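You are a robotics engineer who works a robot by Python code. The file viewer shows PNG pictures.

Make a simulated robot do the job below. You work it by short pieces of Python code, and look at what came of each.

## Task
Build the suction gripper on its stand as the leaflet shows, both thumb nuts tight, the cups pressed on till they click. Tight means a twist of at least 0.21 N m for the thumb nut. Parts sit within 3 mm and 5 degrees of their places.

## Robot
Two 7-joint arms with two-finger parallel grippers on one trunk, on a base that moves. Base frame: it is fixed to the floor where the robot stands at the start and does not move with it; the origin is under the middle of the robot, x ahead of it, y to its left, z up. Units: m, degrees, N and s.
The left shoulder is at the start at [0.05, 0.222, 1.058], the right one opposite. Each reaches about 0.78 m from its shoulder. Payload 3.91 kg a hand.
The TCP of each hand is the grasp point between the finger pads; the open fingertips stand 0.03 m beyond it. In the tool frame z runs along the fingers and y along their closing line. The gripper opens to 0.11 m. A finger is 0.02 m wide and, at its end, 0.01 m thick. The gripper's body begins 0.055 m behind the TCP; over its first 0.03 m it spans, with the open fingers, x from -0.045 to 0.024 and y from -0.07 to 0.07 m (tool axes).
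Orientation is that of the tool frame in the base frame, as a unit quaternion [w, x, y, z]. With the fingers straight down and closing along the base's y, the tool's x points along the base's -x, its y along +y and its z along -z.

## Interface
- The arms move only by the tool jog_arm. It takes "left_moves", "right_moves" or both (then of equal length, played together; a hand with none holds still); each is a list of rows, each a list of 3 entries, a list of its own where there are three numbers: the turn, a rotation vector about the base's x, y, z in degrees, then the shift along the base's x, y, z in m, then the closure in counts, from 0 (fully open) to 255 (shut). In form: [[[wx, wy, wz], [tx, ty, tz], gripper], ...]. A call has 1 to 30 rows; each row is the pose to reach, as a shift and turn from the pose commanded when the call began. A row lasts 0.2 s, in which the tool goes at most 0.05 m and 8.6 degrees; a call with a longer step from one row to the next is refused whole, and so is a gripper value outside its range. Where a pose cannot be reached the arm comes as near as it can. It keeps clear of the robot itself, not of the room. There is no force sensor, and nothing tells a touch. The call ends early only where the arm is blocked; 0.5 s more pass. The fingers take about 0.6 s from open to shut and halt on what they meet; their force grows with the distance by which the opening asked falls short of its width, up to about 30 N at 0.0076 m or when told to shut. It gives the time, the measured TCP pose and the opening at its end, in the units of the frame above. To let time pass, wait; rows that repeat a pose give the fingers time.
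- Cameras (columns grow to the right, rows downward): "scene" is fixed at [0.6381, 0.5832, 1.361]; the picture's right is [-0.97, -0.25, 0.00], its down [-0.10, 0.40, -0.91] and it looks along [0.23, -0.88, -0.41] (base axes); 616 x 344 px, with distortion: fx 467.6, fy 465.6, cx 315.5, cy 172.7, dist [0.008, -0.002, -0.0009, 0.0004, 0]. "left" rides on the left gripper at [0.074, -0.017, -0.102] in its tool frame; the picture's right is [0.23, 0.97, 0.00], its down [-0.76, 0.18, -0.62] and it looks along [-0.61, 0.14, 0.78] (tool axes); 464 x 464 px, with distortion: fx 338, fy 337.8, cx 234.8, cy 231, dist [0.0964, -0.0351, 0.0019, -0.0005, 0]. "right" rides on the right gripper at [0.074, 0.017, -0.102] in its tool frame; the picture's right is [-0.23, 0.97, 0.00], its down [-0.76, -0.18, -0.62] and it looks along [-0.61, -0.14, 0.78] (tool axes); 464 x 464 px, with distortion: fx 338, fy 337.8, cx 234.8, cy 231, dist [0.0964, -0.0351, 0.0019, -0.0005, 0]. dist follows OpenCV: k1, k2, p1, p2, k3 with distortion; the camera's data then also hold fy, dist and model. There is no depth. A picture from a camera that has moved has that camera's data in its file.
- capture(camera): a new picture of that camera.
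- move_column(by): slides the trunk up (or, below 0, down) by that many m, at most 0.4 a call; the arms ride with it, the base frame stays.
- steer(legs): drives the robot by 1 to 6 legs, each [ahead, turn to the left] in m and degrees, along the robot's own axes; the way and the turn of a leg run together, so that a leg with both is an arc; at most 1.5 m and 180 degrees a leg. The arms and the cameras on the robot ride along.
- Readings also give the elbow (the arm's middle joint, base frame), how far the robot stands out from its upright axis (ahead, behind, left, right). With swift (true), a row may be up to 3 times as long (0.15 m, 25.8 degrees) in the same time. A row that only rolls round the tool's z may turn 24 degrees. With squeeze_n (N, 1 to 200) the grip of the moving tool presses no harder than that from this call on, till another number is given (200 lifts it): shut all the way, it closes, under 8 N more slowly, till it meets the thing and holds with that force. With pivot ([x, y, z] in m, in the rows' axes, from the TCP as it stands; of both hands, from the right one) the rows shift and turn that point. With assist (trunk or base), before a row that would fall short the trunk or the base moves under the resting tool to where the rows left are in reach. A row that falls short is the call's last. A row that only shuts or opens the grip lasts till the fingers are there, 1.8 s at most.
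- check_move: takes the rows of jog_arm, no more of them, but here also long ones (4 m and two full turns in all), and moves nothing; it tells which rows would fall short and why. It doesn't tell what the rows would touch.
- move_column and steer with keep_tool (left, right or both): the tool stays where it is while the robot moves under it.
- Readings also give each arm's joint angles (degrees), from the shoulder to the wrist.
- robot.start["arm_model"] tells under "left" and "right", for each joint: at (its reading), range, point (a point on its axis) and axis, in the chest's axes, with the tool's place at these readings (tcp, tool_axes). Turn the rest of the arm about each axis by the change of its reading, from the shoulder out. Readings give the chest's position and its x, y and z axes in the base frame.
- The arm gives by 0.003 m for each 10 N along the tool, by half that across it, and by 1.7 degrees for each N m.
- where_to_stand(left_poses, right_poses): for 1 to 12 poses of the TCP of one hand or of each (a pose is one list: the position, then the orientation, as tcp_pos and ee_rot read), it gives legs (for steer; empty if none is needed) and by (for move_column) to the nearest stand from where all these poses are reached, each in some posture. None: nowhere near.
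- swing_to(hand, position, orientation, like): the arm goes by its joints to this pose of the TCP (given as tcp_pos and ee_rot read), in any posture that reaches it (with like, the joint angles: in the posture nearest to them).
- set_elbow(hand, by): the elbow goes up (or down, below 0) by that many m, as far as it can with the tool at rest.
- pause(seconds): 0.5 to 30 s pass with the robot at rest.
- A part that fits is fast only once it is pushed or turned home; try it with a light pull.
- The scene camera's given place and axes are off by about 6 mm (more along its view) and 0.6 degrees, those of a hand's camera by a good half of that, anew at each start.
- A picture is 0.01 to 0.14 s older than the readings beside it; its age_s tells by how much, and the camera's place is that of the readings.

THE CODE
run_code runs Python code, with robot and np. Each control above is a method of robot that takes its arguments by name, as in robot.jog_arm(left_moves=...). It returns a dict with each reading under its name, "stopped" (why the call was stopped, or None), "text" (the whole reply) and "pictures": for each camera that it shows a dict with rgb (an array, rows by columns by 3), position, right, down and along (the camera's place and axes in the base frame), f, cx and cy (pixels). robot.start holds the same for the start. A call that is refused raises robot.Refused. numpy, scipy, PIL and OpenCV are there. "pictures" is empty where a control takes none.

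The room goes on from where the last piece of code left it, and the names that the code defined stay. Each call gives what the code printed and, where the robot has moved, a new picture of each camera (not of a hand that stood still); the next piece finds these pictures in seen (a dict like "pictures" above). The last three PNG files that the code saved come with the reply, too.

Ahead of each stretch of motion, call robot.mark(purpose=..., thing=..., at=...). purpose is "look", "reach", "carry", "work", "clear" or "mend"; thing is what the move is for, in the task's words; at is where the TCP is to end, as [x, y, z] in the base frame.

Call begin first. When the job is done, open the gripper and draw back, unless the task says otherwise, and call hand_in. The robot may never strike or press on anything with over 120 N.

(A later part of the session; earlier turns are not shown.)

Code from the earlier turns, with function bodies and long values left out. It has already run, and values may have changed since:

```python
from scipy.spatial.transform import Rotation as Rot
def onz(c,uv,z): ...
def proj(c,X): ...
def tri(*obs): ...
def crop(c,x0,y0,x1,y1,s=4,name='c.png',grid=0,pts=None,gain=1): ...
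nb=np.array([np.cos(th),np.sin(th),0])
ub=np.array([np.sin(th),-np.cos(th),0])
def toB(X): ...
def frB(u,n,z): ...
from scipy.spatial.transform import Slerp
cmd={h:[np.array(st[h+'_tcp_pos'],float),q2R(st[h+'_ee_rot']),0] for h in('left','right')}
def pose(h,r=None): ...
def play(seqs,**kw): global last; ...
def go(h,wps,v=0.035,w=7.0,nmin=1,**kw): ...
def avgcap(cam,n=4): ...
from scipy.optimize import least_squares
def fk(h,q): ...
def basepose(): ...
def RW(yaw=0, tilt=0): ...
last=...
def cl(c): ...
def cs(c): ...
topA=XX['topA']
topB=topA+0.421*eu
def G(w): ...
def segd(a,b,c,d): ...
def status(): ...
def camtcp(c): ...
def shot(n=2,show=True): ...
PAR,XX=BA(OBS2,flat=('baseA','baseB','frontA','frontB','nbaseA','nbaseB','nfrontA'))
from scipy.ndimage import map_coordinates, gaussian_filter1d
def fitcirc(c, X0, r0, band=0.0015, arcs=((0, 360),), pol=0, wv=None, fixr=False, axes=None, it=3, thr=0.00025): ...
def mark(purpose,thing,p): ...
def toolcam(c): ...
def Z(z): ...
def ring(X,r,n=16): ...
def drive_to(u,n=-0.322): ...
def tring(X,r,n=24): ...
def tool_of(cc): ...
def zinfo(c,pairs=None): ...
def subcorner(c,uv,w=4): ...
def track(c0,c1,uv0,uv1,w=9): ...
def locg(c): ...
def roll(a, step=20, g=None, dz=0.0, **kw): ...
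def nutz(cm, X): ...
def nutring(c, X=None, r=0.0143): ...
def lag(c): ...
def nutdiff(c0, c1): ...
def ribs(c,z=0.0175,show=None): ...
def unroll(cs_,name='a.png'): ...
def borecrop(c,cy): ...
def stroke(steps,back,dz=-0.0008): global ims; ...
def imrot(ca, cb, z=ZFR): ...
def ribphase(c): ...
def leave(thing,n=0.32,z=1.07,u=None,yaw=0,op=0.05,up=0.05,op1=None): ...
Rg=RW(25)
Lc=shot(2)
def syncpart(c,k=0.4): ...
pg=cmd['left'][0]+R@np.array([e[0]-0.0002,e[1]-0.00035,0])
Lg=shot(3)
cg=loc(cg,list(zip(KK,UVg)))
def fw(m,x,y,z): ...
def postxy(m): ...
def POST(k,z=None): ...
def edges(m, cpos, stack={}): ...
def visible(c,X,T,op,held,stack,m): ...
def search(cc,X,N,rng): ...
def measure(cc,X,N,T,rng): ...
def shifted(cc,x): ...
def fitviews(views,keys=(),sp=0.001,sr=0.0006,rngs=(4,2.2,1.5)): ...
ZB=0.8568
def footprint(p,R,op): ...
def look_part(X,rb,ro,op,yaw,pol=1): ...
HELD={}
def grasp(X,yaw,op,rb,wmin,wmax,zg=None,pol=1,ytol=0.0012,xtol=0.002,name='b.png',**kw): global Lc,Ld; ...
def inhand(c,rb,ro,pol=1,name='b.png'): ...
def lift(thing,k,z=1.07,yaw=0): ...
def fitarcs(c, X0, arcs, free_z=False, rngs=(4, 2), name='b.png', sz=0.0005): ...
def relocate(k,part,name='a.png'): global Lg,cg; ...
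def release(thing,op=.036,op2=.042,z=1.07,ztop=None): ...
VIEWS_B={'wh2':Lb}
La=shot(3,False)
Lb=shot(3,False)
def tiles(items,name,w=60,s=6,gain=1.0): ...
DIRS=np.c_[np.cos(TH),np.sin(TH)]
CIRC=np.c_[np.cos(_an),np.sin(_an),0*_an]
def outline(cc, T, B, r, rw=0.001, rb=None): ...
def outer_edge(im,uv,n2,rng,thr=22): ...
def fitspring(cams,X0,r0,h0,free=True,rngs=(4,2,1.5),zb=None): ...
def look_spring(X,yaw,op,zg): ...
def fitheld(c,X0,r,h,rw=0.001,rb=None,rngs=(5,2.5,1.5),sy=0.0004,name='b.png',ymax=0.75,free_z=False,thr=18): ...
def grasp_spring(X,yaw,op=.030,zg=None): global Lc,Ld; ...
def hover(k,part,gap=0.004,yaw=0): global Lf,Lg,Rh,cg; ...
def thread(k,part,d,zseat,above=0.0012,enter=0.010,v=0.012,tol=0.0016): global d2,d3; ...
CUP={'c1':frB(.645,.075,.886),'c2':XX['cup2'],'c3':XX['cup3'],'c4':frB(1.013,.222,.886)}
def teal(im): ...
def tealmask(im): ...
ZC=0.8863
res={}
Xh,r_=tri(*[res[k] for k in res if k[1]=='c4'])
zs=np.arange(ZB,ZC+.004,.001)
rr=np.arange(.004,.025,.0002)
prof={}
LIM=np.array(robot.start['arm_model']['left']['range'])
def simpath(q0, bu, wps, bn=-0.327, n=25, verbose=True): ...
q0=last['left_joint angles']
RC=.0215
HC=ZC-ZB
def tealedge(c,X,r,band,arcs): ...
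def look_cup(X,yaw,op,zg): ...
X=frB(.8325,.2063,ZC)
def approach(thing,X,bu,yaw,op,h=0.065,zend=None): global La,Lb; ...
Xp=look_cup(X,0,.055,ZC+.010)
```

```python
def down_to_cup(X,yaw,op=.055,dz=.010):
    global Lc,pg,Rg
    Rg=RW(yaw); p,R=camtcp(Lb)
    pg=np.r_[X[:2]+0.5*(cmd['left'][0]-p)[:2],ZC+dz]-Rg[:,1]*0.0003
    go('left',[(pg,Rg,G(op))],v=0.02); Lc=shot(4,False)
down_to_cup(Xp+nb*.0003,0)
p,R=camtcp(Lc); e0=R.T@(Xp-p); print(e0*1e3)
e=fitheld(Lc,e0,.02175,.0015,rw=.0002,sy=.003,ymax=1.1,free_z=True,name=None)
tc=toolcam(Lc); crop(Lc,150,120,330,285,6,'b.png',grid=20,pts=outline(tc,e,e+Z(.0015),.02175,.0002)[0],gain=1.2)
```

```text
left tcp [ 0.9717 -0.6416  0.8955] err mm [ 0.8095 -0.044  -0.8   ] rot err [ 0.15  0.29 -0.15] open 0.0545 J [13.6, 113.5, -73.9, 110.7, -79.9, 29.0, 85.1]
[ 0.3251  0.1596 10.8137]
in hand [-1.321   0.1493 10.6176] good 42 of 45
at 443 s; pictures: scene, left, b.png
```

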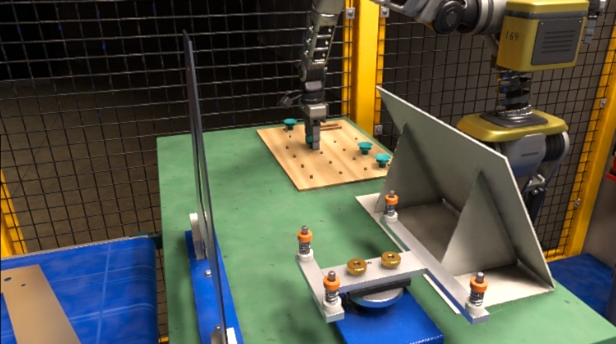

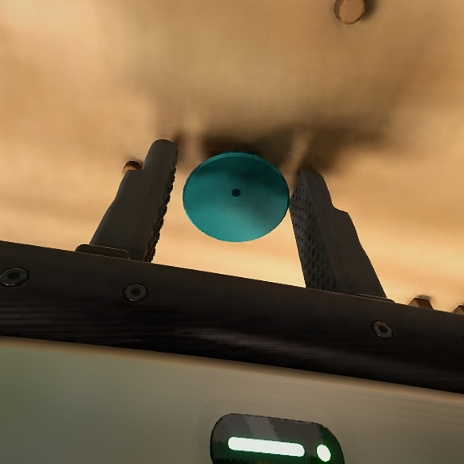

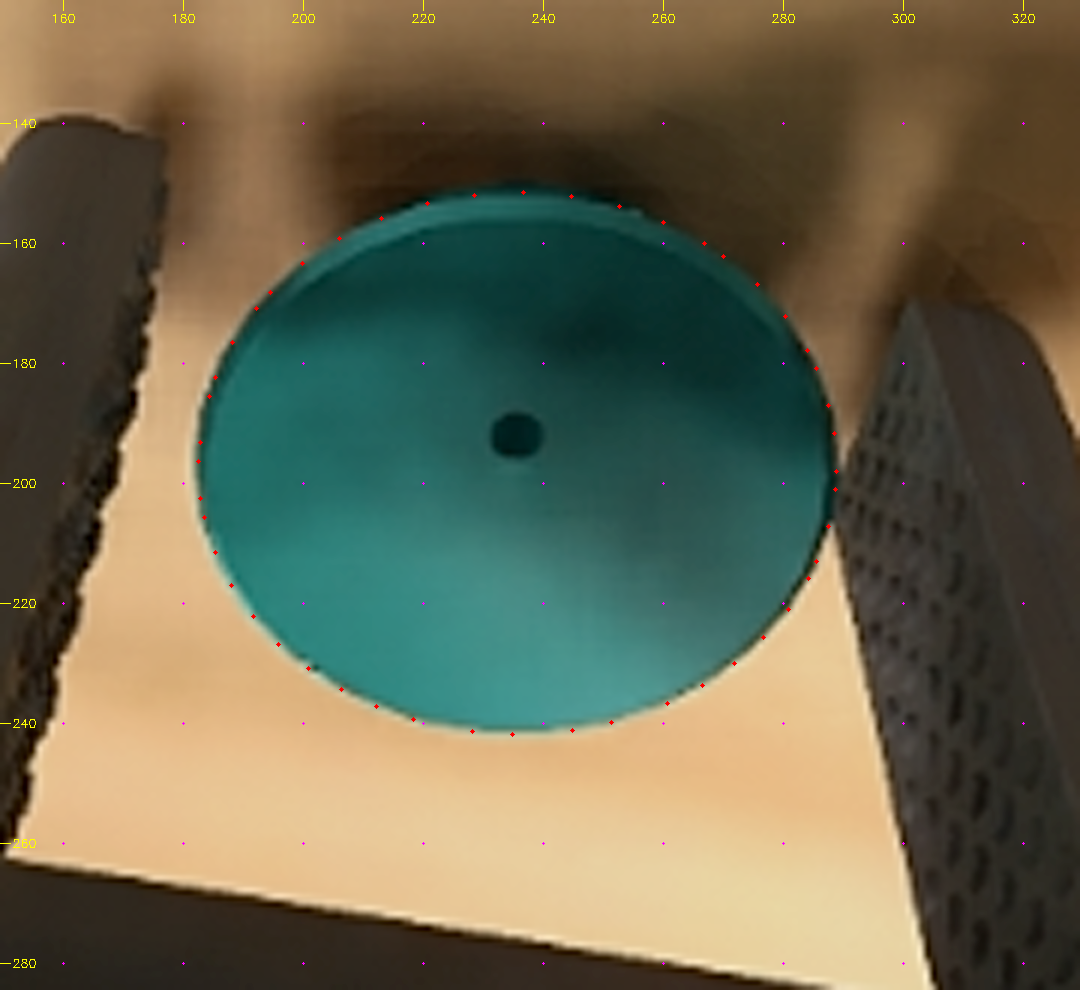

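```python
def cupfeat(c,e0,free=True):
    # pose of the lip in the tool frame: outline + centre hole
    tc=toolcam(c); oh=fitcirc(tc,e0+Z(HZ),.0019,band=.0025,pol=1,axes=(np.array([1.,0,0]),np.array([0,1.,0]))); qh=oh['uv']
    x=np.r_[e0,0,0]
    def pts(x):
        Rt_=Rot.from_rotvec([x[3],x[4],0]).as_matrix(); P=np.vstack([CIRC*RC,CIRC*RC+Z(LT)])@Rt_.T+x[:3]; return P,x[:3]+Rt_@Z(HZ),Rt_
    for rng in (4,2):
        P,_,_=pts(x); uv=proj(tc,P); j=(uv@DIRS.T).argmax(0); m_=tealmask(c['rgb'])
        s=np.arange(-rng-1,rng+1.01,.1); q=uv[j][:,None]+DIRS[:,None]*s[None,:,None]
        v=np.stack([map_coordinates(c['rgb'][...,k].astype(float),[q[...,1],q[...,0]],order=1) for k in range(3)],-1)
        g=np.linalg.norm(gaussian_filter1d(v,4,axis=1,order=1),axis=2)*10; g[:,:10]=g[:,-10:]=0; jj=g.argmax(1)
        ok=(g.max(1)>6)&(jj>10)&(jj<len(s)-11)&(np.abs(P[j,1]-x[1])<0.86*RC); m=(uv[j]*DIRS).sum(1)+s[jj]
        def f(x):
            P,H,_=pts(x); return np.r_[(((proj(tc,P)@DIRS.T).max(0)-m)/.3)[ok],2*(proj(tc,H)[0]-qh)/.2,(x[2]-e0[2])/.0006,x[3:]/np.radians(2 if free else .01)]
        x=least_squares(f,x,loss='cauchy',x_scale=[1e-3]*3+[.02]*2).x
    P,H,Rt_=pts(x); uv=proj(tc,P); e=(uv@DIRS.T).max(0)-m
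    print('lip',x[:3]*1e3,'tilt',np.degrees(x[3:]).round(2),'hole px',qh.round(2),'res',(proj(tc,H)[0]-qh).round(2),'good',(ok&(np.abs(e)<.5)).sum(),'of',ok.sum(),'bottom',(x[:3]+Rt_@Z(HC))*1e3)
    return x,qh,uv[(uv@DIRS.T).argmax(0)]
RC=.02165; LT=.0015; HZ=.0062
for HZ in (.0057,.0062,.0067,.0072):
    print(HZ); p,R=camtcp(Lb); cupfeat(Lb,R.T@(Xp-p),free=False); cupfeat(Lc,e,free=False)
r=play({'left':[(pg,Rg,255)]}); Ld=shot(4,False); HELD['op']=r['left_opening']
crop(Ld,150,120,330,285,6,'b.png',grid=20,pts=outline(tc,e,e+Z(.0015),.02175,.0002)[0],gain=1.2)
```

```text
0.0057
lip [-2.8633  1.6225 51.2544] tilt [0. 0.] hole px [237.77 153.19] res [0.16 1.51] good 30 of 30 bottom [-2.8632  1.6224 80.7544]
lip [-1.5117  0.183  10.9112] tilt [0. 0.] hole px [235.65 192.19] res [0.02 2.33] good 25 of 28 bottom [-1.5116  0.183  40.4112]
0.0062
lip [-2.8628  1.6226 51.2577] tilt [0. 0.] hole px [237.77 153.2 ] res [0.16 1.07] good 30 of 30 bottom [-2.8628  1.6225 80.7577]
lip [-1.511   0.1821 10.912 ] tilt [0. 0.] hole px [235.65 192.18] res [0.02 1.69] good 25 of 28 bottom [-1.5109  0.1821 40.412 ]
0.0067
lip [-2.8697  1.6169 51.2764] tilt [0. 0.] hole px [237.77 153.2 ] res [0.14 0.62] good 30 of 30 bottom [-2.8696  1.6169 80.7764]
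lip [-1.5084  0.1827 10.9033] tilt [0. 0.] hole px [235.65 192.19] res [0.03 1.06] good 25 of 28 bottom [-1.5082  0.1827 40.4033]
0.0072
lip [-2.8732  1.6144 51.3204] tilt [0. 0.] hole px [237.78 153.19] res [0.12 0.16] good 30 of 30 bottom [-2.8731  1.6143 80.8204]
lip [-1.5001  0.1804 10.9077] tilt [0. 0.] hole px [235.65 192.19] res [0.03 0.4 ] good 25 of 28 bottom [-1.5     0.1804 40.4077]
left tcp [ 0.9697 -0.6431  0.8973] err mm [-1.1905 -1.544   1.    ] rot err [ 0.3   0.21 -0.15] open 0.0405 J [13.5, 113.5, -73.7, 110.9, -80.4, 29.0, 85.6]
at 444 s; pictures: scene, left, b.png
```

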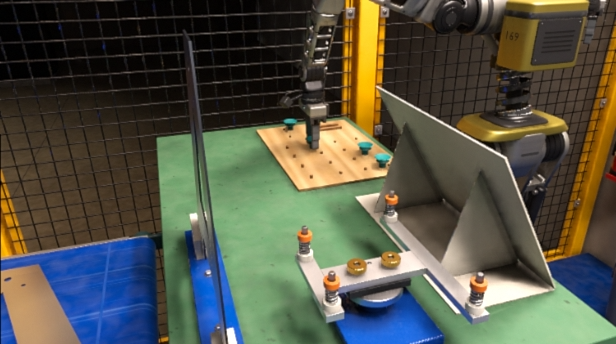

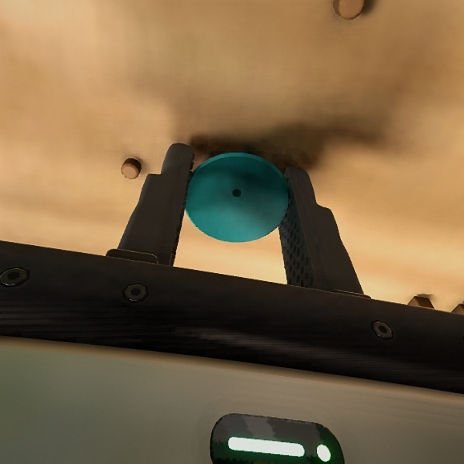

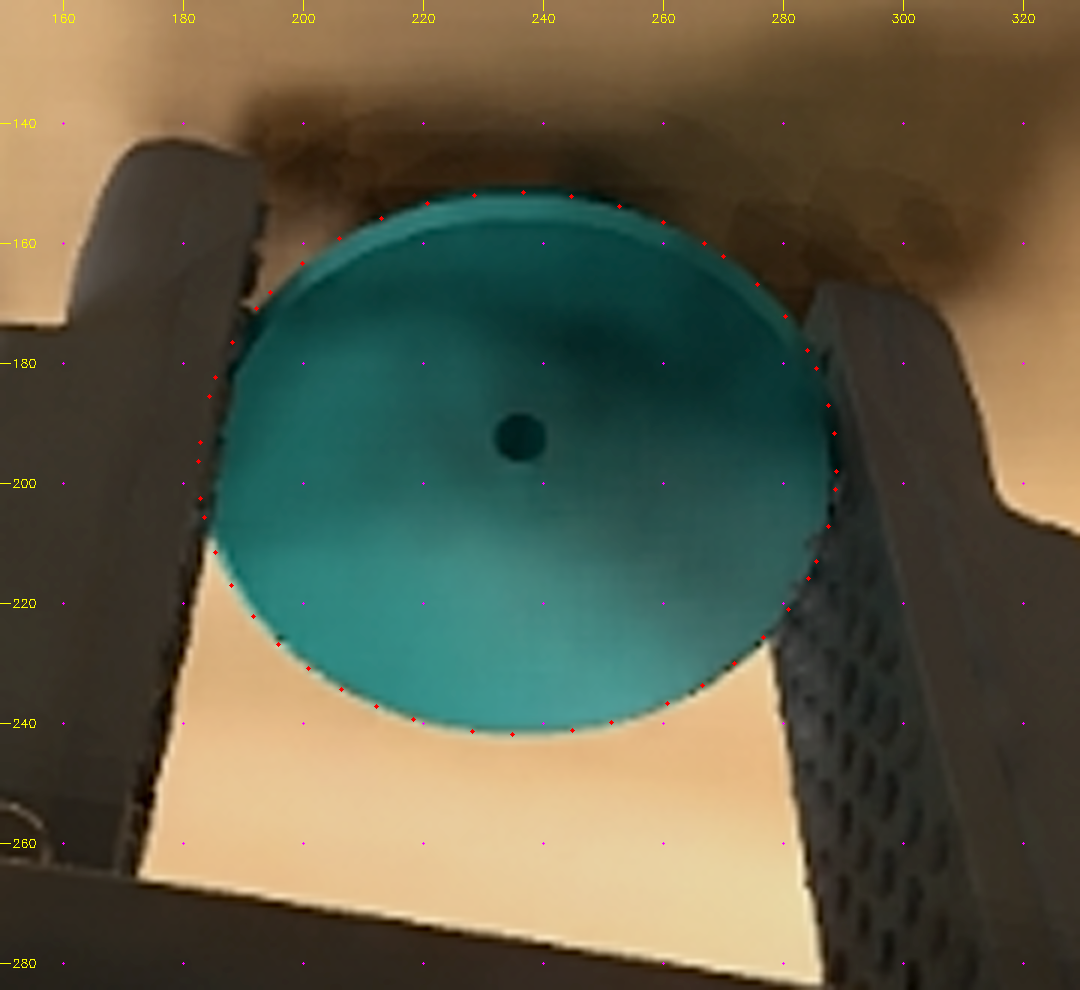

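```python
HZ=.0075
xc,_,_=cupfeat(Lc,e); xd,_,_=cupfeat(Ld,xc[:3])
Le=lift('suction cup','BL',z=1.085); xe,qh,uv=cupfeat(Le,xd[:3]); VIEWS_B['cup3up']=Le
crop(Le,150,120,330,285,6,'b.png',grid=20,pts=uv,gain=1.2)
cS=avgcap('scene',4); crop(cS,200,30,320,130,8,'c.png')
```

```text
lip [-1.2461  0.1279 10.4258] tilt [0.02 0.59] hole px [235.65 192.19] res [ 0.08 -0.03] good 28 of 28 bottom [-0.94    0.1198 39.9242]
lip [-1.2215  0.4545 10.3348] tilt [-0.46  0.38] hole px [236.27 192.53] res [ 0.34 -0.08] good 26 of 28 bottom [-1.0264  0.6901 39.8333]
left tcp [ 1.107  -0.4965  1.0848] err mm [-0.9594 -0.9603 -0.2   ] rot err [ 0.04  0.25 -0.15] open 0.0405 J [31.6, 120.2, -72.2, 66.4, -50.0, 71.5, 33.2]
base [ 0.6687 -0.3287  1.2389] 0.48 tcp [0.7873 0.3987 1.0848] elbow [0.65   0.1602 1.3556] leaflet dist: upper 0.269 fore 0.277 hand 0.360
lip [-1.5319  0.4982 11.0909] tilt [-0.23 -0.4 ] hole px [236.33 192.33] res [ 0.1  -0.04] good 19 of 27 bottom [-1.7375  0.6171 40.5899]
at 446 s; pictures: scene, left, b.png, c.png
```

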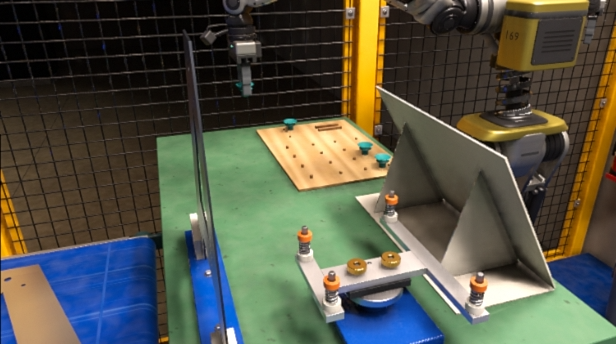

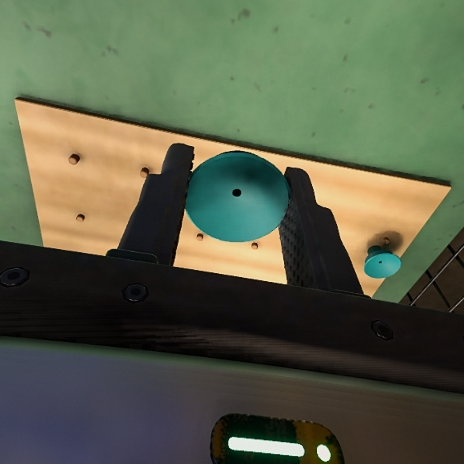

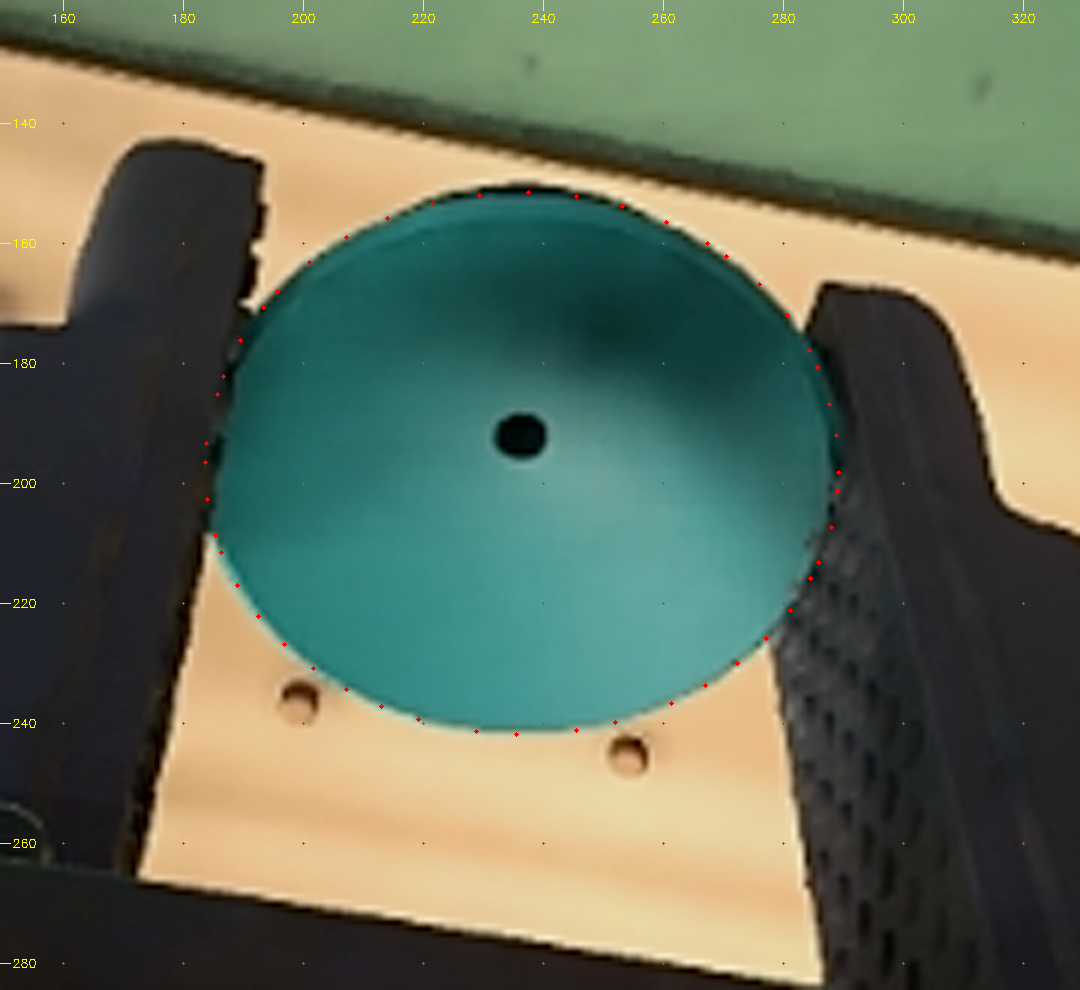

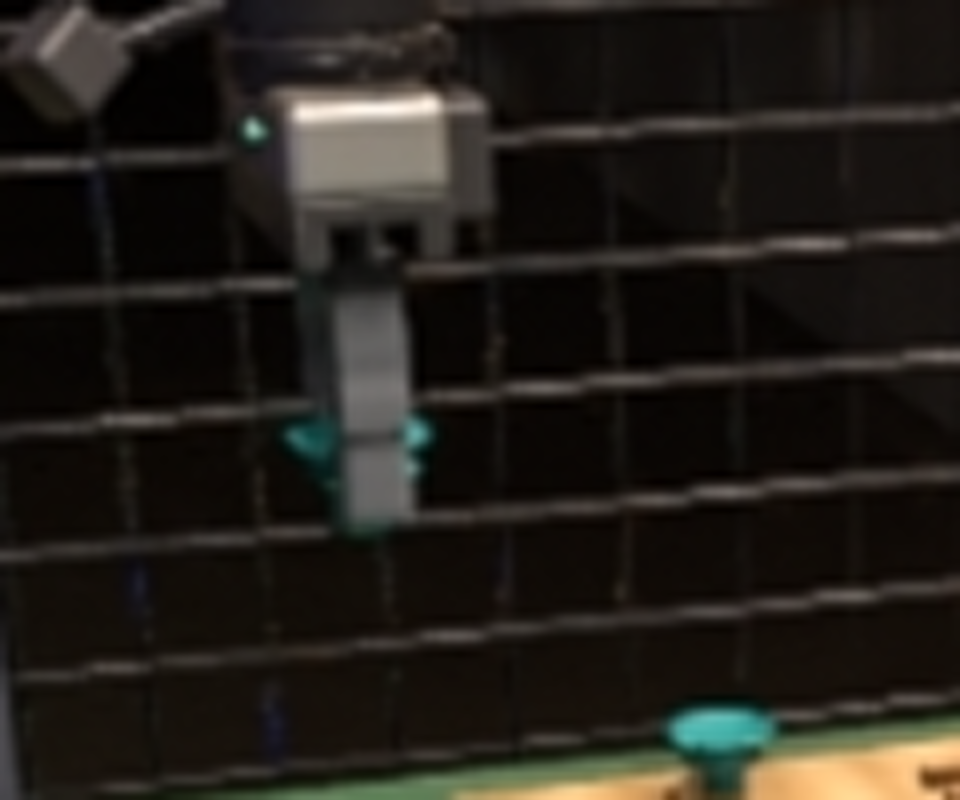

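```python
HELD['t']=np.array([-.00135,.00045,.0106]); CUPP=dict(h=HC,ro=.0215); HELD['qh']=qh; HELD['x6']=xe
BIAS={'FR':[1.8,-2.0],'FL':[0.0,-1.0],'BR':[1.0,0.1],'BL':[-0.2,0.8]}
d=hover('BL',CUPP,gap=0.005)
xg,qg,_=cupfeat(Lg,HELD['t'])
cS=avgcap('scene',5); crop(cS,295,230,375,325,10,'c.png')
```

```text
carried cmd minus reading mm [0.2662 2.9386 0.2159]
base [-0.0235 -0.331   1.2393] -0.11 tcp [0.1045 0.3942 1.0851] elbow [-0.0377  0.1575  1.3568] leaflet dist: upper 0.254 fore 0.240 hand 0.227
left tcp [0.7432 0.1012 1.0373] err mm [-1.3736 -0.3767  0.0945] rot err [ 0.    0.   -0.37] open 0.0405 J [34.1, 111.8, -79.7, 54.8, -47.7, 68.9, 26.5]
base [-0.0242 -0.3316  1.2396] -0.11 tcp [0.0881 0.4252 1.0373] elbow [-0.0221  0.1742  1.318 ] leaflet dist: upper 0.225 fore 0.214 hand 0.258
 view 0 n 99 inl 0.87 shift mm [-0.3775 -0.4839 -0.8645] rot [ 0.   -0.01 -0.02]
post tip minus part bottom mm [ 0.0444 -0.2169 -3.8276] tilt [0.15 0.04]
lip [-1.1644  0.372  10.3281] tilt [0.14 0.16] hole px [236.33 192.33] res [-0.07  0.  ] good 20 of 26 bottom [-1.0813  0.3013 39.8279]
at 452 s; pictures: scene, right, left, a.png, c.png
```

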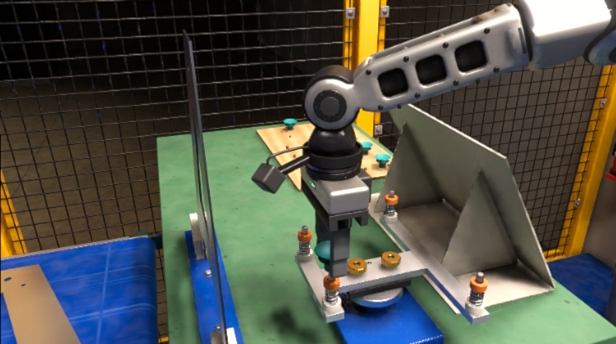

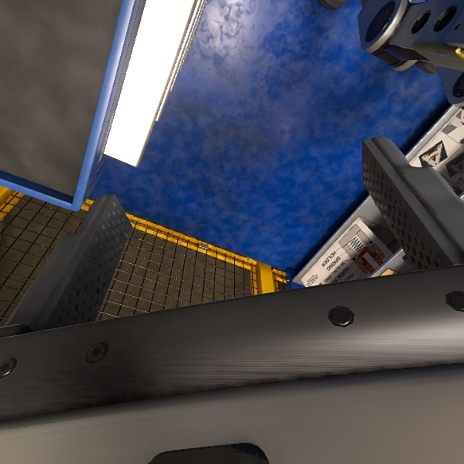

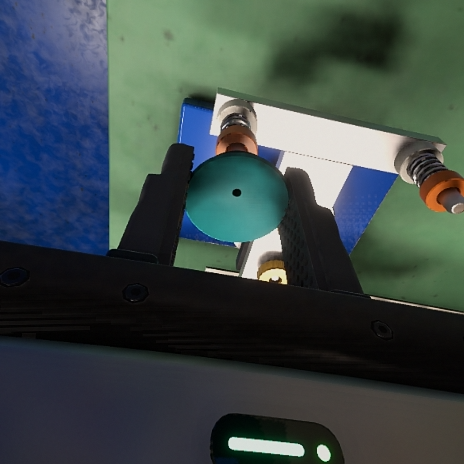

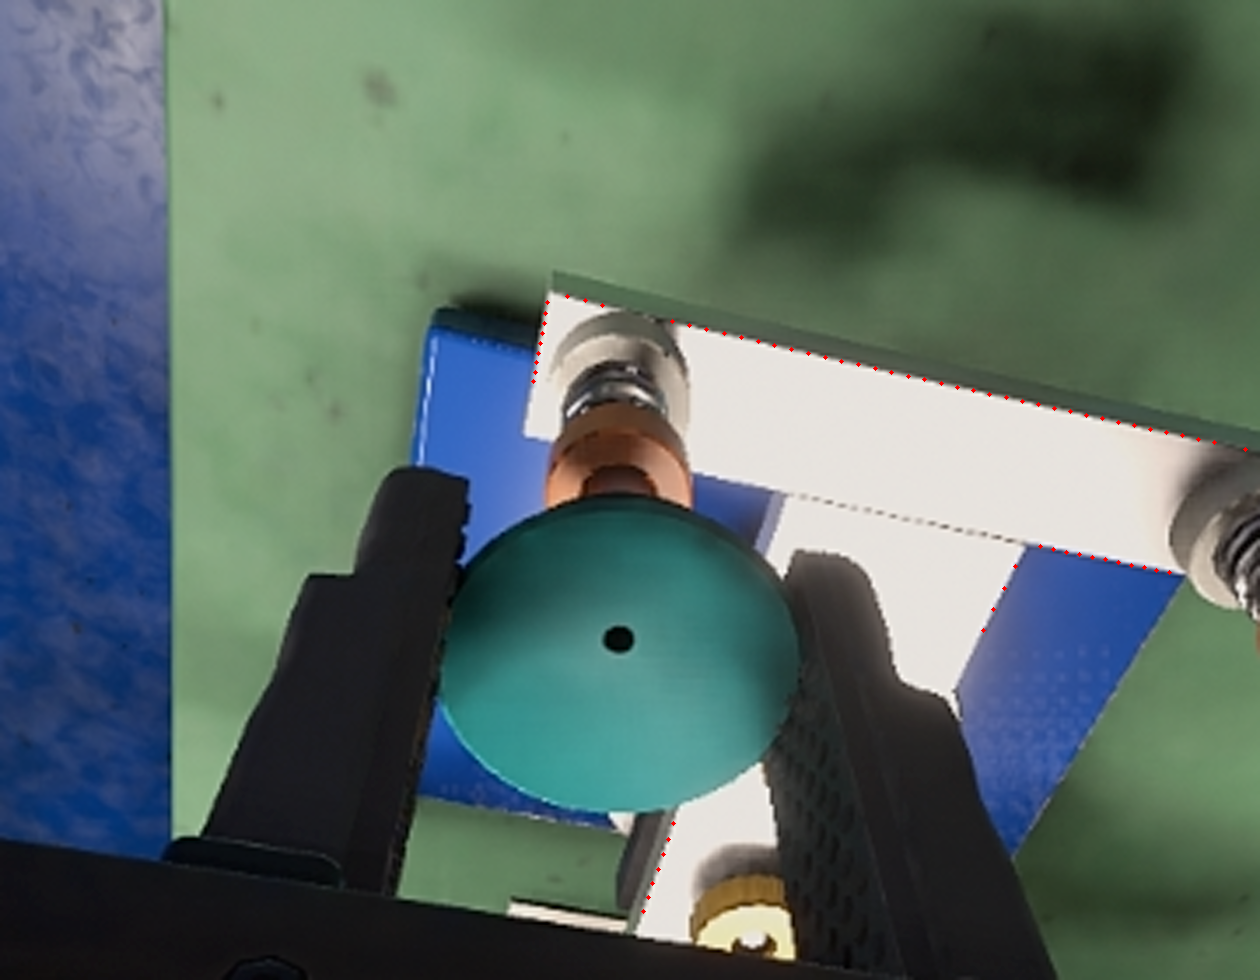

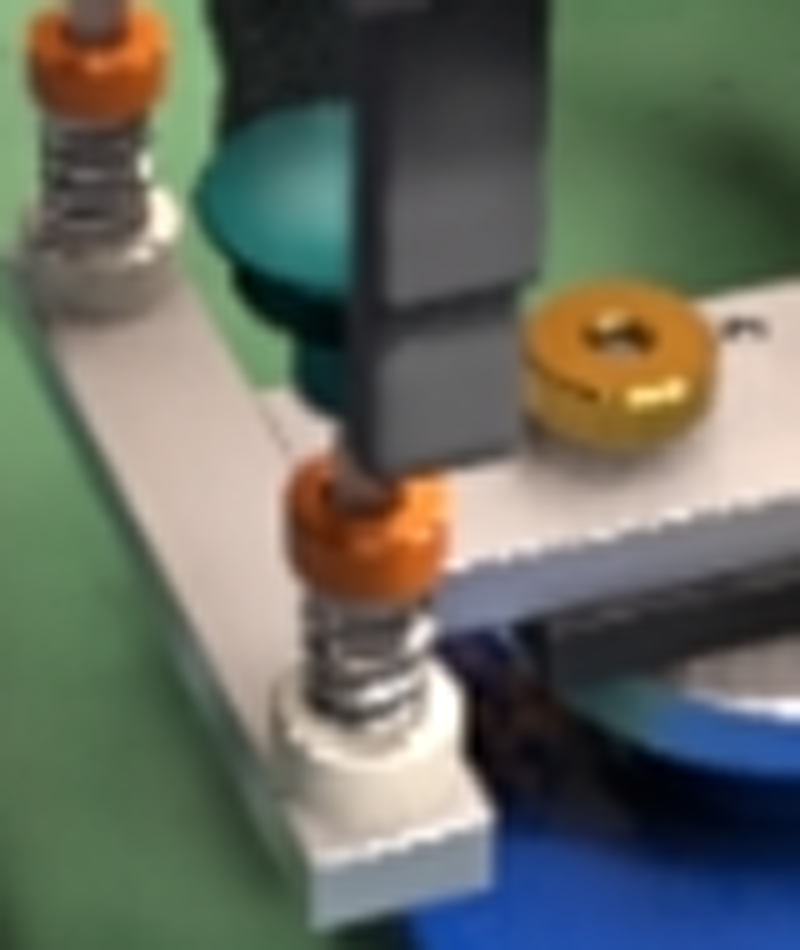

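```python
import cv2
def shiftpx(A,B,box,rng=22,up=6):
    x0,y0,x1,y1=box; a=cv2.resize(np.asarray(A['rgb'],np.float32)[y0:y1,x0:x1],None,fx=up,fy=up,interpolation=cv2.INTER_CUBIC)
    b=cv2.resize(np.asarray(B['rgb'],np.float32)[y0-rng:y1+rng,x0-4:x1+4],None,fx=up,fy=up,interpolation=cv2.INTER_CUBIC)
    m=cv2.matchTemplate(b,a,cv2.TM_CCOEFF_NORMED); j,i=np.unravel_index(m.argmax(),m.shape)
    def sub(u,v,w): return 0.5*(u-w)/(u-2*v+w)
    jj=j+(sub(*m[j-1:j+2,i]) if 0<j<m.shape[0]-1 else 0); ii=i+(sub(*m[j,i-1:i+2]) if 0<i<m.shape[1]-1 else 0)
    return np.array([ii/up-4,jj/up-rng]),float(m.max())
def zscene(A,B,X,half=(9,9),rng=22):
    c=cs(A); q=proj(c,X)[0]; box=(int(q[0]-half[0]),int(q[1]-half[1]),int(q[0]+half[0])+1,int(q[1]+half[1])+1)
    s,sc=shiftpx(A,B,box,rng); zz=np.linspace(-.03,.03,121); v=proj(c,X+np.outer(zz,[0,0,1.]))[:,1]-q[1]
    return float(np.interp(-s[1],-v,zz)),round(sc,2)
PR={}
def probe(k,tag,first=False):
    global Lg,cg
    S=avgcap('scene',6)
    if first:
        PR.update(S=S,z0=cmd['left'][0][2],d0=d[2],p=cmd['left'][0].copy(),zr=pose('left')[0][2]); 
    dd=relocate(k,CUPP,None); x,qh_,_=cupfeat(Lg,HELD['t'])
    zh,sc=zscene(PR['S'],S,PR['p']-ub*.058+Z(.075),(12,9)); zf,sf=zscene(PR['S'],S,PR['p']-ub*.036-Z(.013),(5,9))
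    print('%s: cmd depth %.2f | hand cam %.2f | scene body %.2f (%.2f) finger %.2f (%.2f) | reading %.2f | hole shift px %s'%(tag,(PR['d0']+PR['z0']-cmd['left'][0][2])*1e3,dd[2]*1e3,(PR['d0']-zh)*1e3,sc,(PR['d0']-zf)*1e3,sf,(PR['d0']+PR['zr']-pose('left')[0][2])*1e3,(qh_-HELD['qh']).round(2)))
    q=proj(cs(S),POST(k))[0]; crop(S,int(q[0])-35,int(q[1])-45,int(q[0])+35,int(q[1])+50,9,'c.png'); crop(Lg,150,70,330,270,5,'b.png',gain=1.2)
    PR['last']=S; PR['depth']=PR['d0']-0.5*(zh+zf); return dd
probe('BL','hover',True)
p0=cmd['left'][0]+np.r_[d[:2],0]
go('left',[(p0+Z(d[2]+.0015),Rh,255),(p0+Z(d[2]-.007),Rh,255)],v=0.004)
d2=probe('BL','entered')
```

```text
view 0 n 99 inl 0.85 shift mm [-0.3784 -0.4797 -0.8601] rot [ 0.   -0.01 -0.02]
post tip minus part bottom mm [ 0.0455 -0.2211 -3.832 ] tilt [0.15 0.04]
lip [-1.1734  0.3843 10.3641] tilt [0.18 0.07] hole px [236.33 192.33] res [-0.06 -0.  ] good 20 of 26 bottom [-1.1356  0.2916 39.8639]
hover: cmd depth -3.83 | hand cam -3.83 | scene body -3.83 (1.00) finger -3.83 (1.00) | reading -3.83 | hole shift px [ 0. -0.]
left tcp [0.7426 0.1009 1.028 ] err mm [-1.8172 -0.5199  1.6221] rot err [ 0.11  0.03 -0.37] open 0.0405 J [34.3, 111.1, -80.9, 54.8, -47.3, 67.7, 26.5]
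 view 0 n 88 inl 0.86 shift mm [ 0.4603 -0.6849 -0.3859] rot [-0.01 -0.01 -0.02]
post tip minus part bottom mm [-0.1234  0.5018  5.4382] tilt [0.07 0.13]
lip [-1.0457  0.3388 10.0974] tilt [ 0.08 -0.54] hole px [236.3  192.59] res [-0.09 -0.03] good 22 of 26 bottom [-1.3256  0.296  39.596 ]
entered: cmd depth 7.00 | hand cam 5.44 | scene body 4.63 (0.98) finger 4.71 (0.96) | reading 5.47 | hole shift px [-0.02  0.26]
at 453 s; pictures: scene, left, c.png, b.png
```

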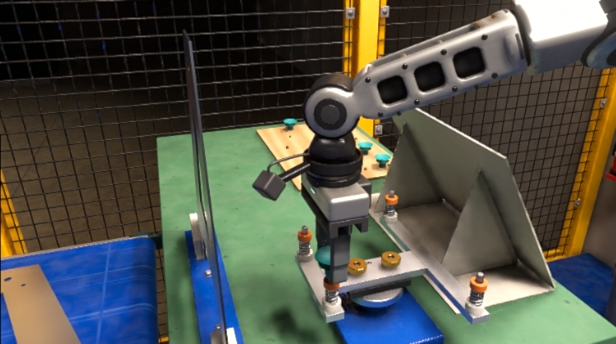

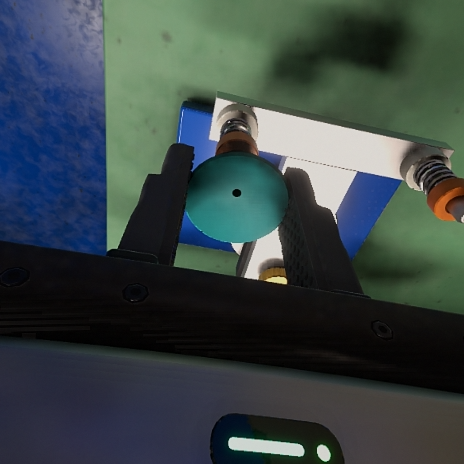

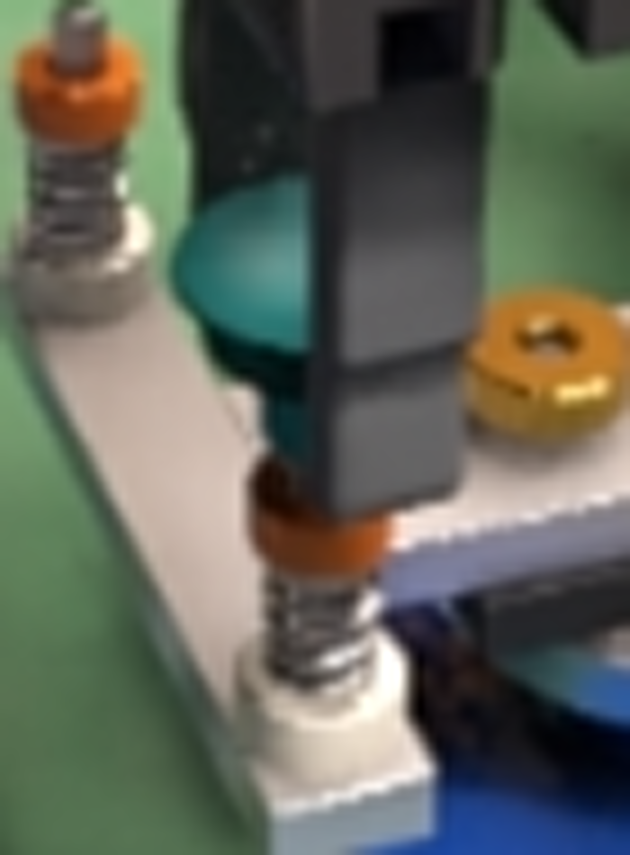

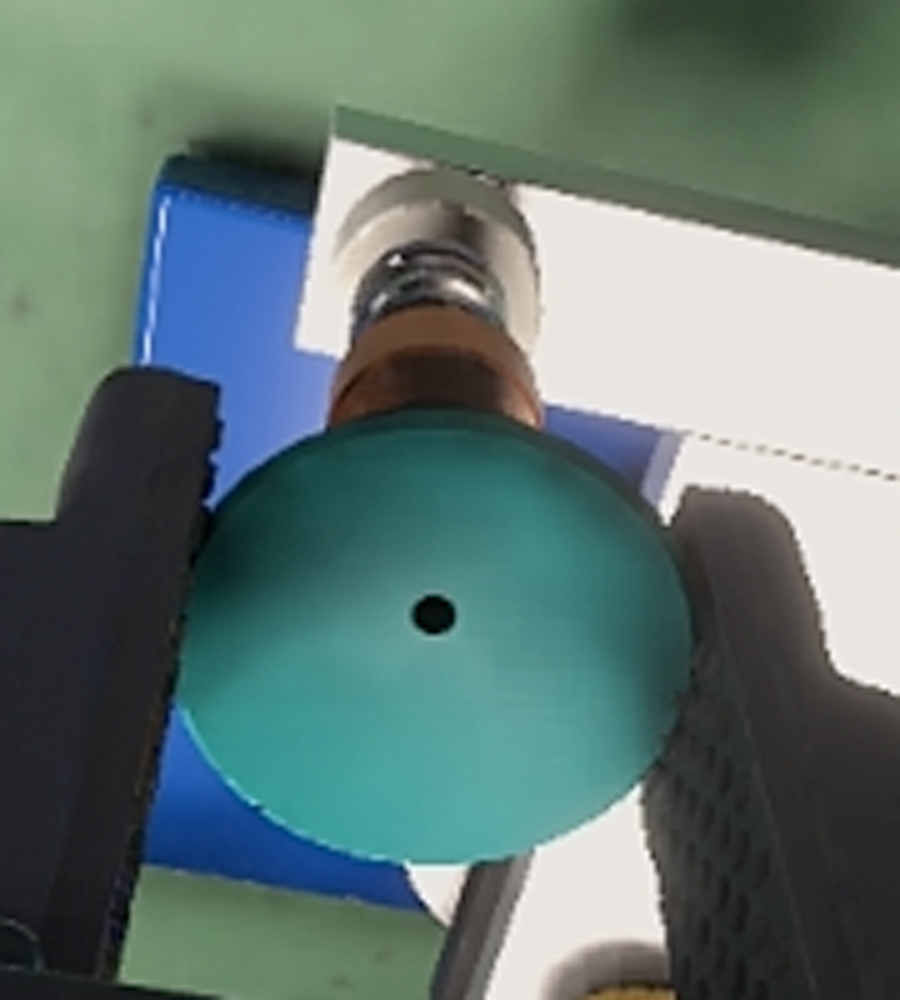

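```python
mark('work','suction cup',np.r_[POST('BL')[:2],POST('BL')[2]-.013+.040])
def todepth(D,v=0.003,xy=(0,0),g=255,**kw):
    p=cmd['left'][0].copy(); p[2]=PR['z0']+PR['d0']-D; p[:2]+=xy; return go('left',[(p,Rh,g)],v=v,**kw)
todepth(.0145); d3=probe('BL','14.5')
```

```text
left tcp [0.7425 0.1004 1.0242] err mm [-1.9172 -1.0199  5.3221] rot err [ 0.14 -0.08 -0.26] open 0.0405 J [34.4, 110.4, -81.4, 54.3, -47.1, 67.3, 26.4]
 view 0 n 85 inl 0.87 shift mm [-0.3093 -0.9598 -0.7064] rot [-0.   -0.01 -0.02]
post tip minus part bottom mm [0.0224 0.5943 9.2196] tilt [0.13 0.19]
lip [-0.7968  0.3078  9.6345] tilt [ 0.09 -0.18] hole px [236.31 192.58] res [-0.01 -0.03] good 23 of 26 bottom [-0.887   0.2606 39.1344]
14.5: cmd depth 14.50 | hand cam 9.22 | scene body 8.23 (0.98) finger 8.19 (0.96) | reading 9.27 | hole shift px [-0.02  0.26]
at 454 s; pictures: scene, left, c.png, b.png
```

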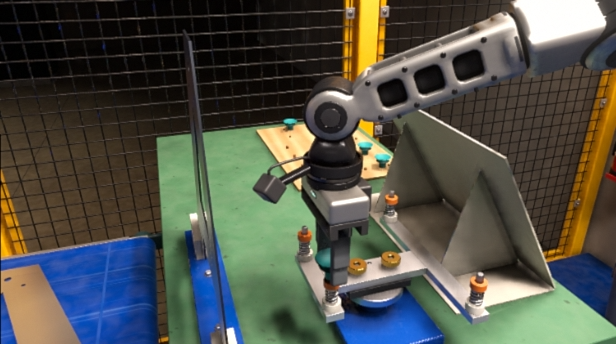

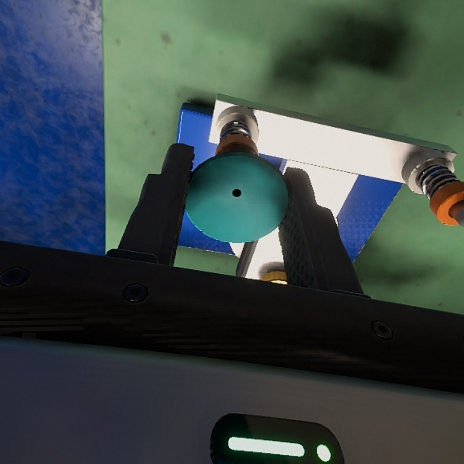

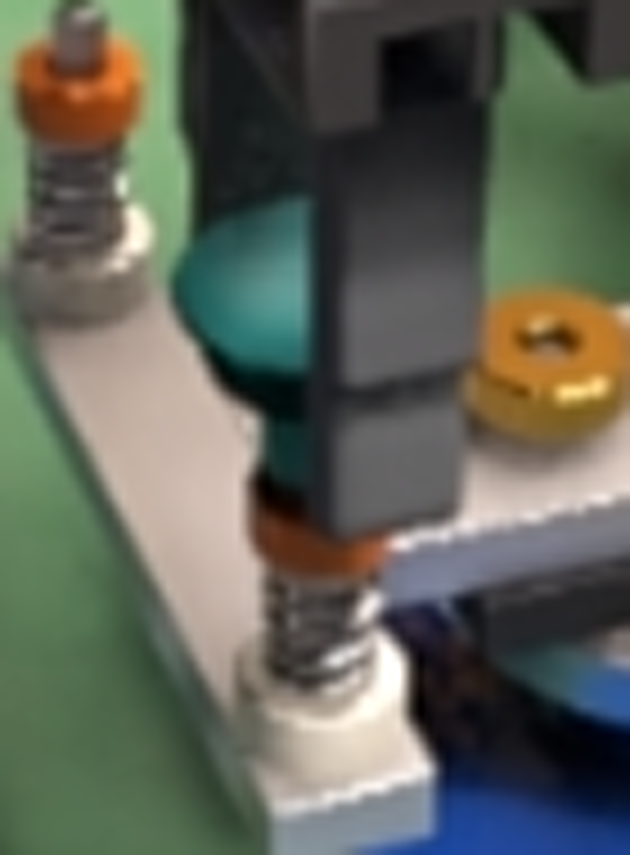

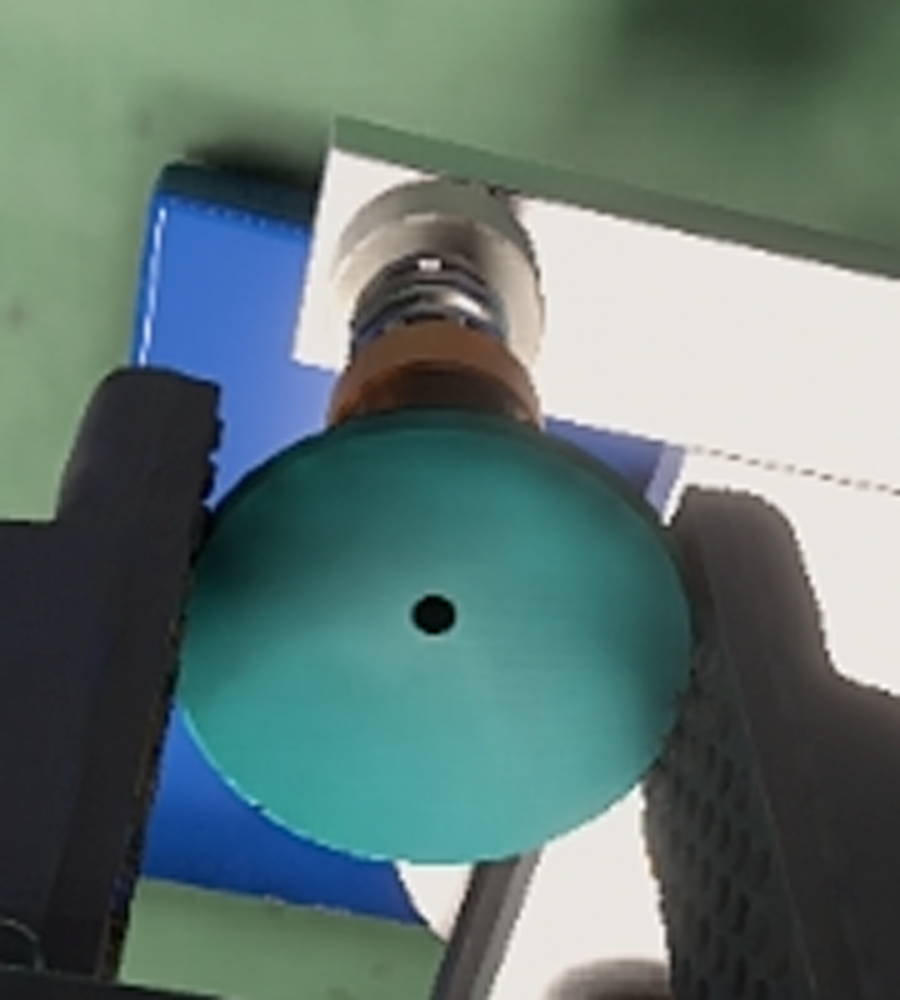

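```python
todepth(.0185,v=0.002); d3=probe('BL','18.5')
print('stand shift px',shiftpx(PR['S'],PR['last'],(465,296,492,322),rng=4),shiftpx(PR['S'],PR['last'],(322,304,346,322),rng=4))
```

```text
left tcp [0.7441 0.1004 1.0199] err mm [-0.3172 -1.0199  5.0221] rot err [ 0.14 -0.08 -0.26] open 0.0405 J [34.5, 110.0, -82.0, 54.1, -46.8, 66.8, 26.2]
 view 0 n 72 inl 0.99 shift mm [ 0.8658 -0.0396 -0.3039] rot [-0.01 -0.   -0.01]
post tip minus part bottom mm [-0.0361 -0.0005 12.7738] tilt [-0.05  0.11]
lip [-0.9258  0.3367  9.9159] tilt [-0.11 -1.27] hole px [236.33 192.76] res [-0.05 -0.01] good 20 of 26 bottom [-1.5777  0.3937 39.4087]
18.5: cmd depth 18.50 | hand cam 12.77 | scene body 12.74 (0.99) finger 13.85 (0.89) | reading 13.57 | hole shift px [0.01 0.43]
stand shift px (array([0.0076, 0.0021]), 0.999358594417572) (array([0.0875, 0.1289]), 0.9863337874412537)
at 455 s; pictures: scene, left, c.png, b.png
```

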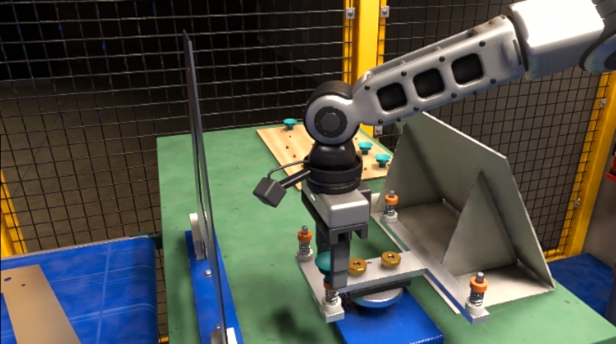

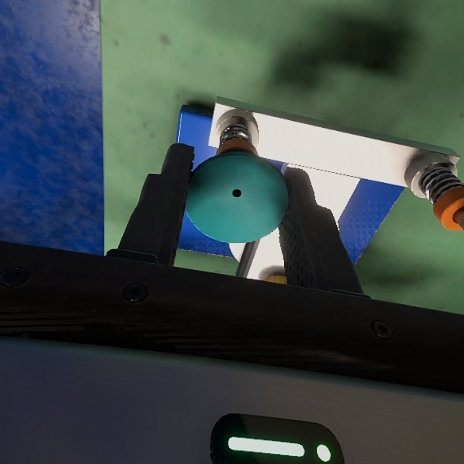

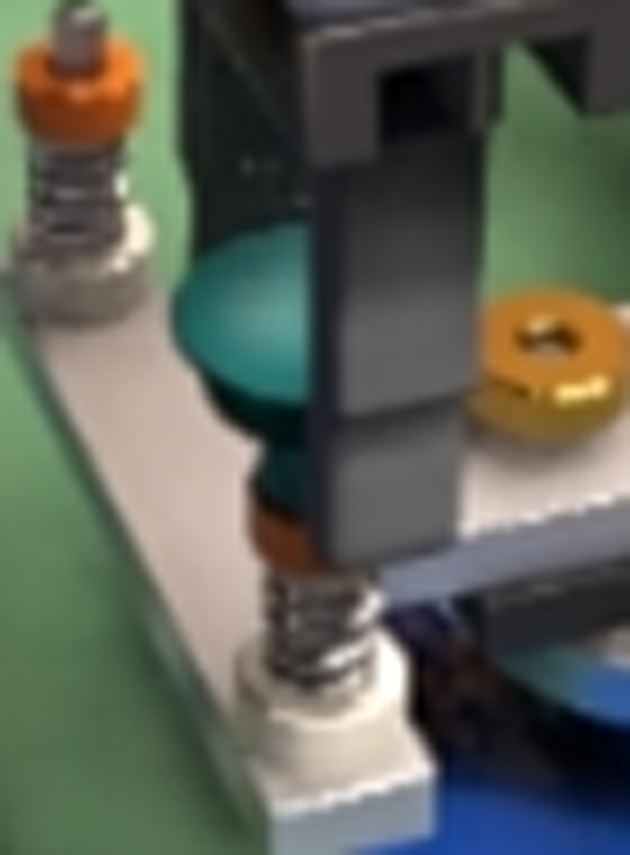

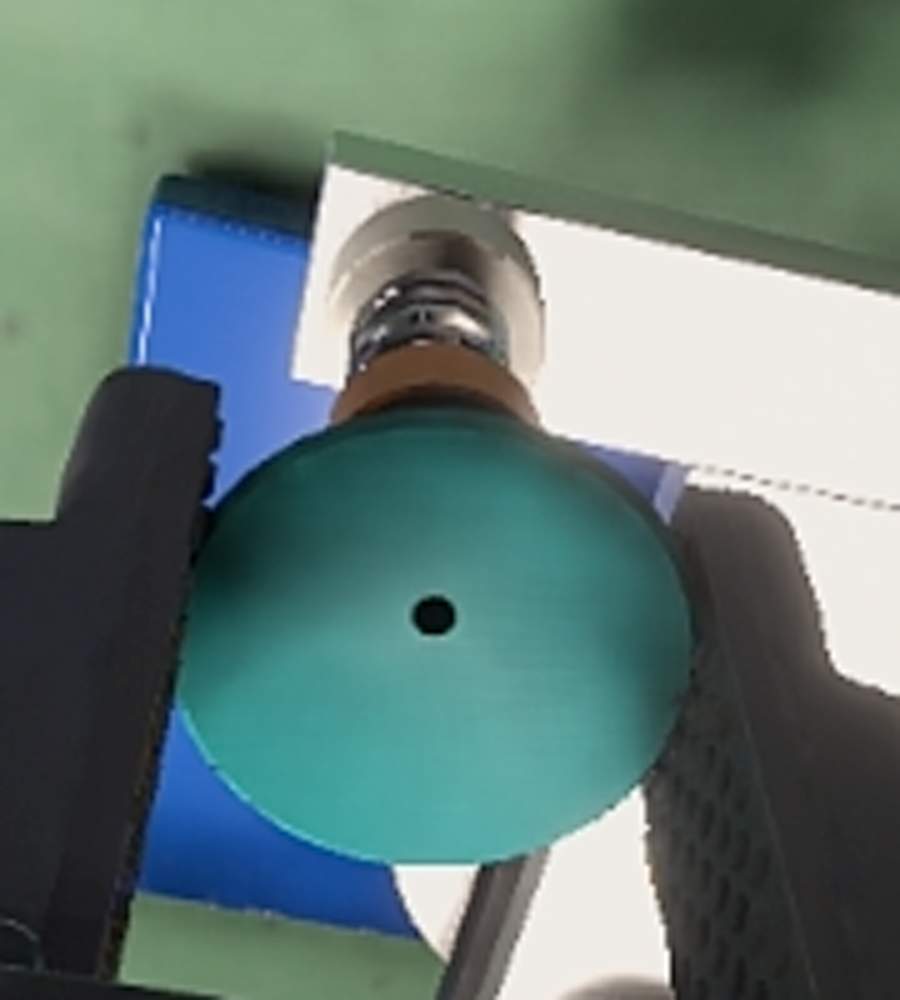

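```python
todepth(.022,v=0.002); d3=probe('BL','22')
print('stand shift px',shiftpx(PR['S'],PR['last'],(465,296,492,322),rng=4),shiftpx(PR['S'],PR['last'],(322,304,346,322),rng=4))
```

```text
left tcp [0.744  0.1003 1.0197] err mm [-0.4172 -1.1199  8.3221] rot err [ 0.24 -0.41 -0.04] open 0.0405 J [34.6, 110.2, -82.3, 54.6, -46.7, 66.2, 26.3]
 view 0 n 79 inl 0.92 shift mm [-0.0468 -1.7968  0.2893] rot [-0.01 -0.   -0.02]
post tip minus part bottom mm [-0.0162  0.1011 13.3288] tilt [0.14 0.43]
lip [-1.0087  0.3487 10.0674] tilt [-0.07 -1.39] hole px [236.33 192.76] res [-0.08 -0.01] good 19 of 26 bottom [-1.7257  0.387  39.5586]
22: cmd depth 22.00 | hand cam 13.33 | scene body 13.08 (0.99) finger 14.08 (0.90) | reading 13.77 | hole shift px [0.   0.43]
stand shift px (array([0.0025, 0.0003]), 0.9993363618850708) (array([0.0746, 0.1215]), 0.9861849546432495)
at 455 s; pictures: scene, c.png, b.png
```

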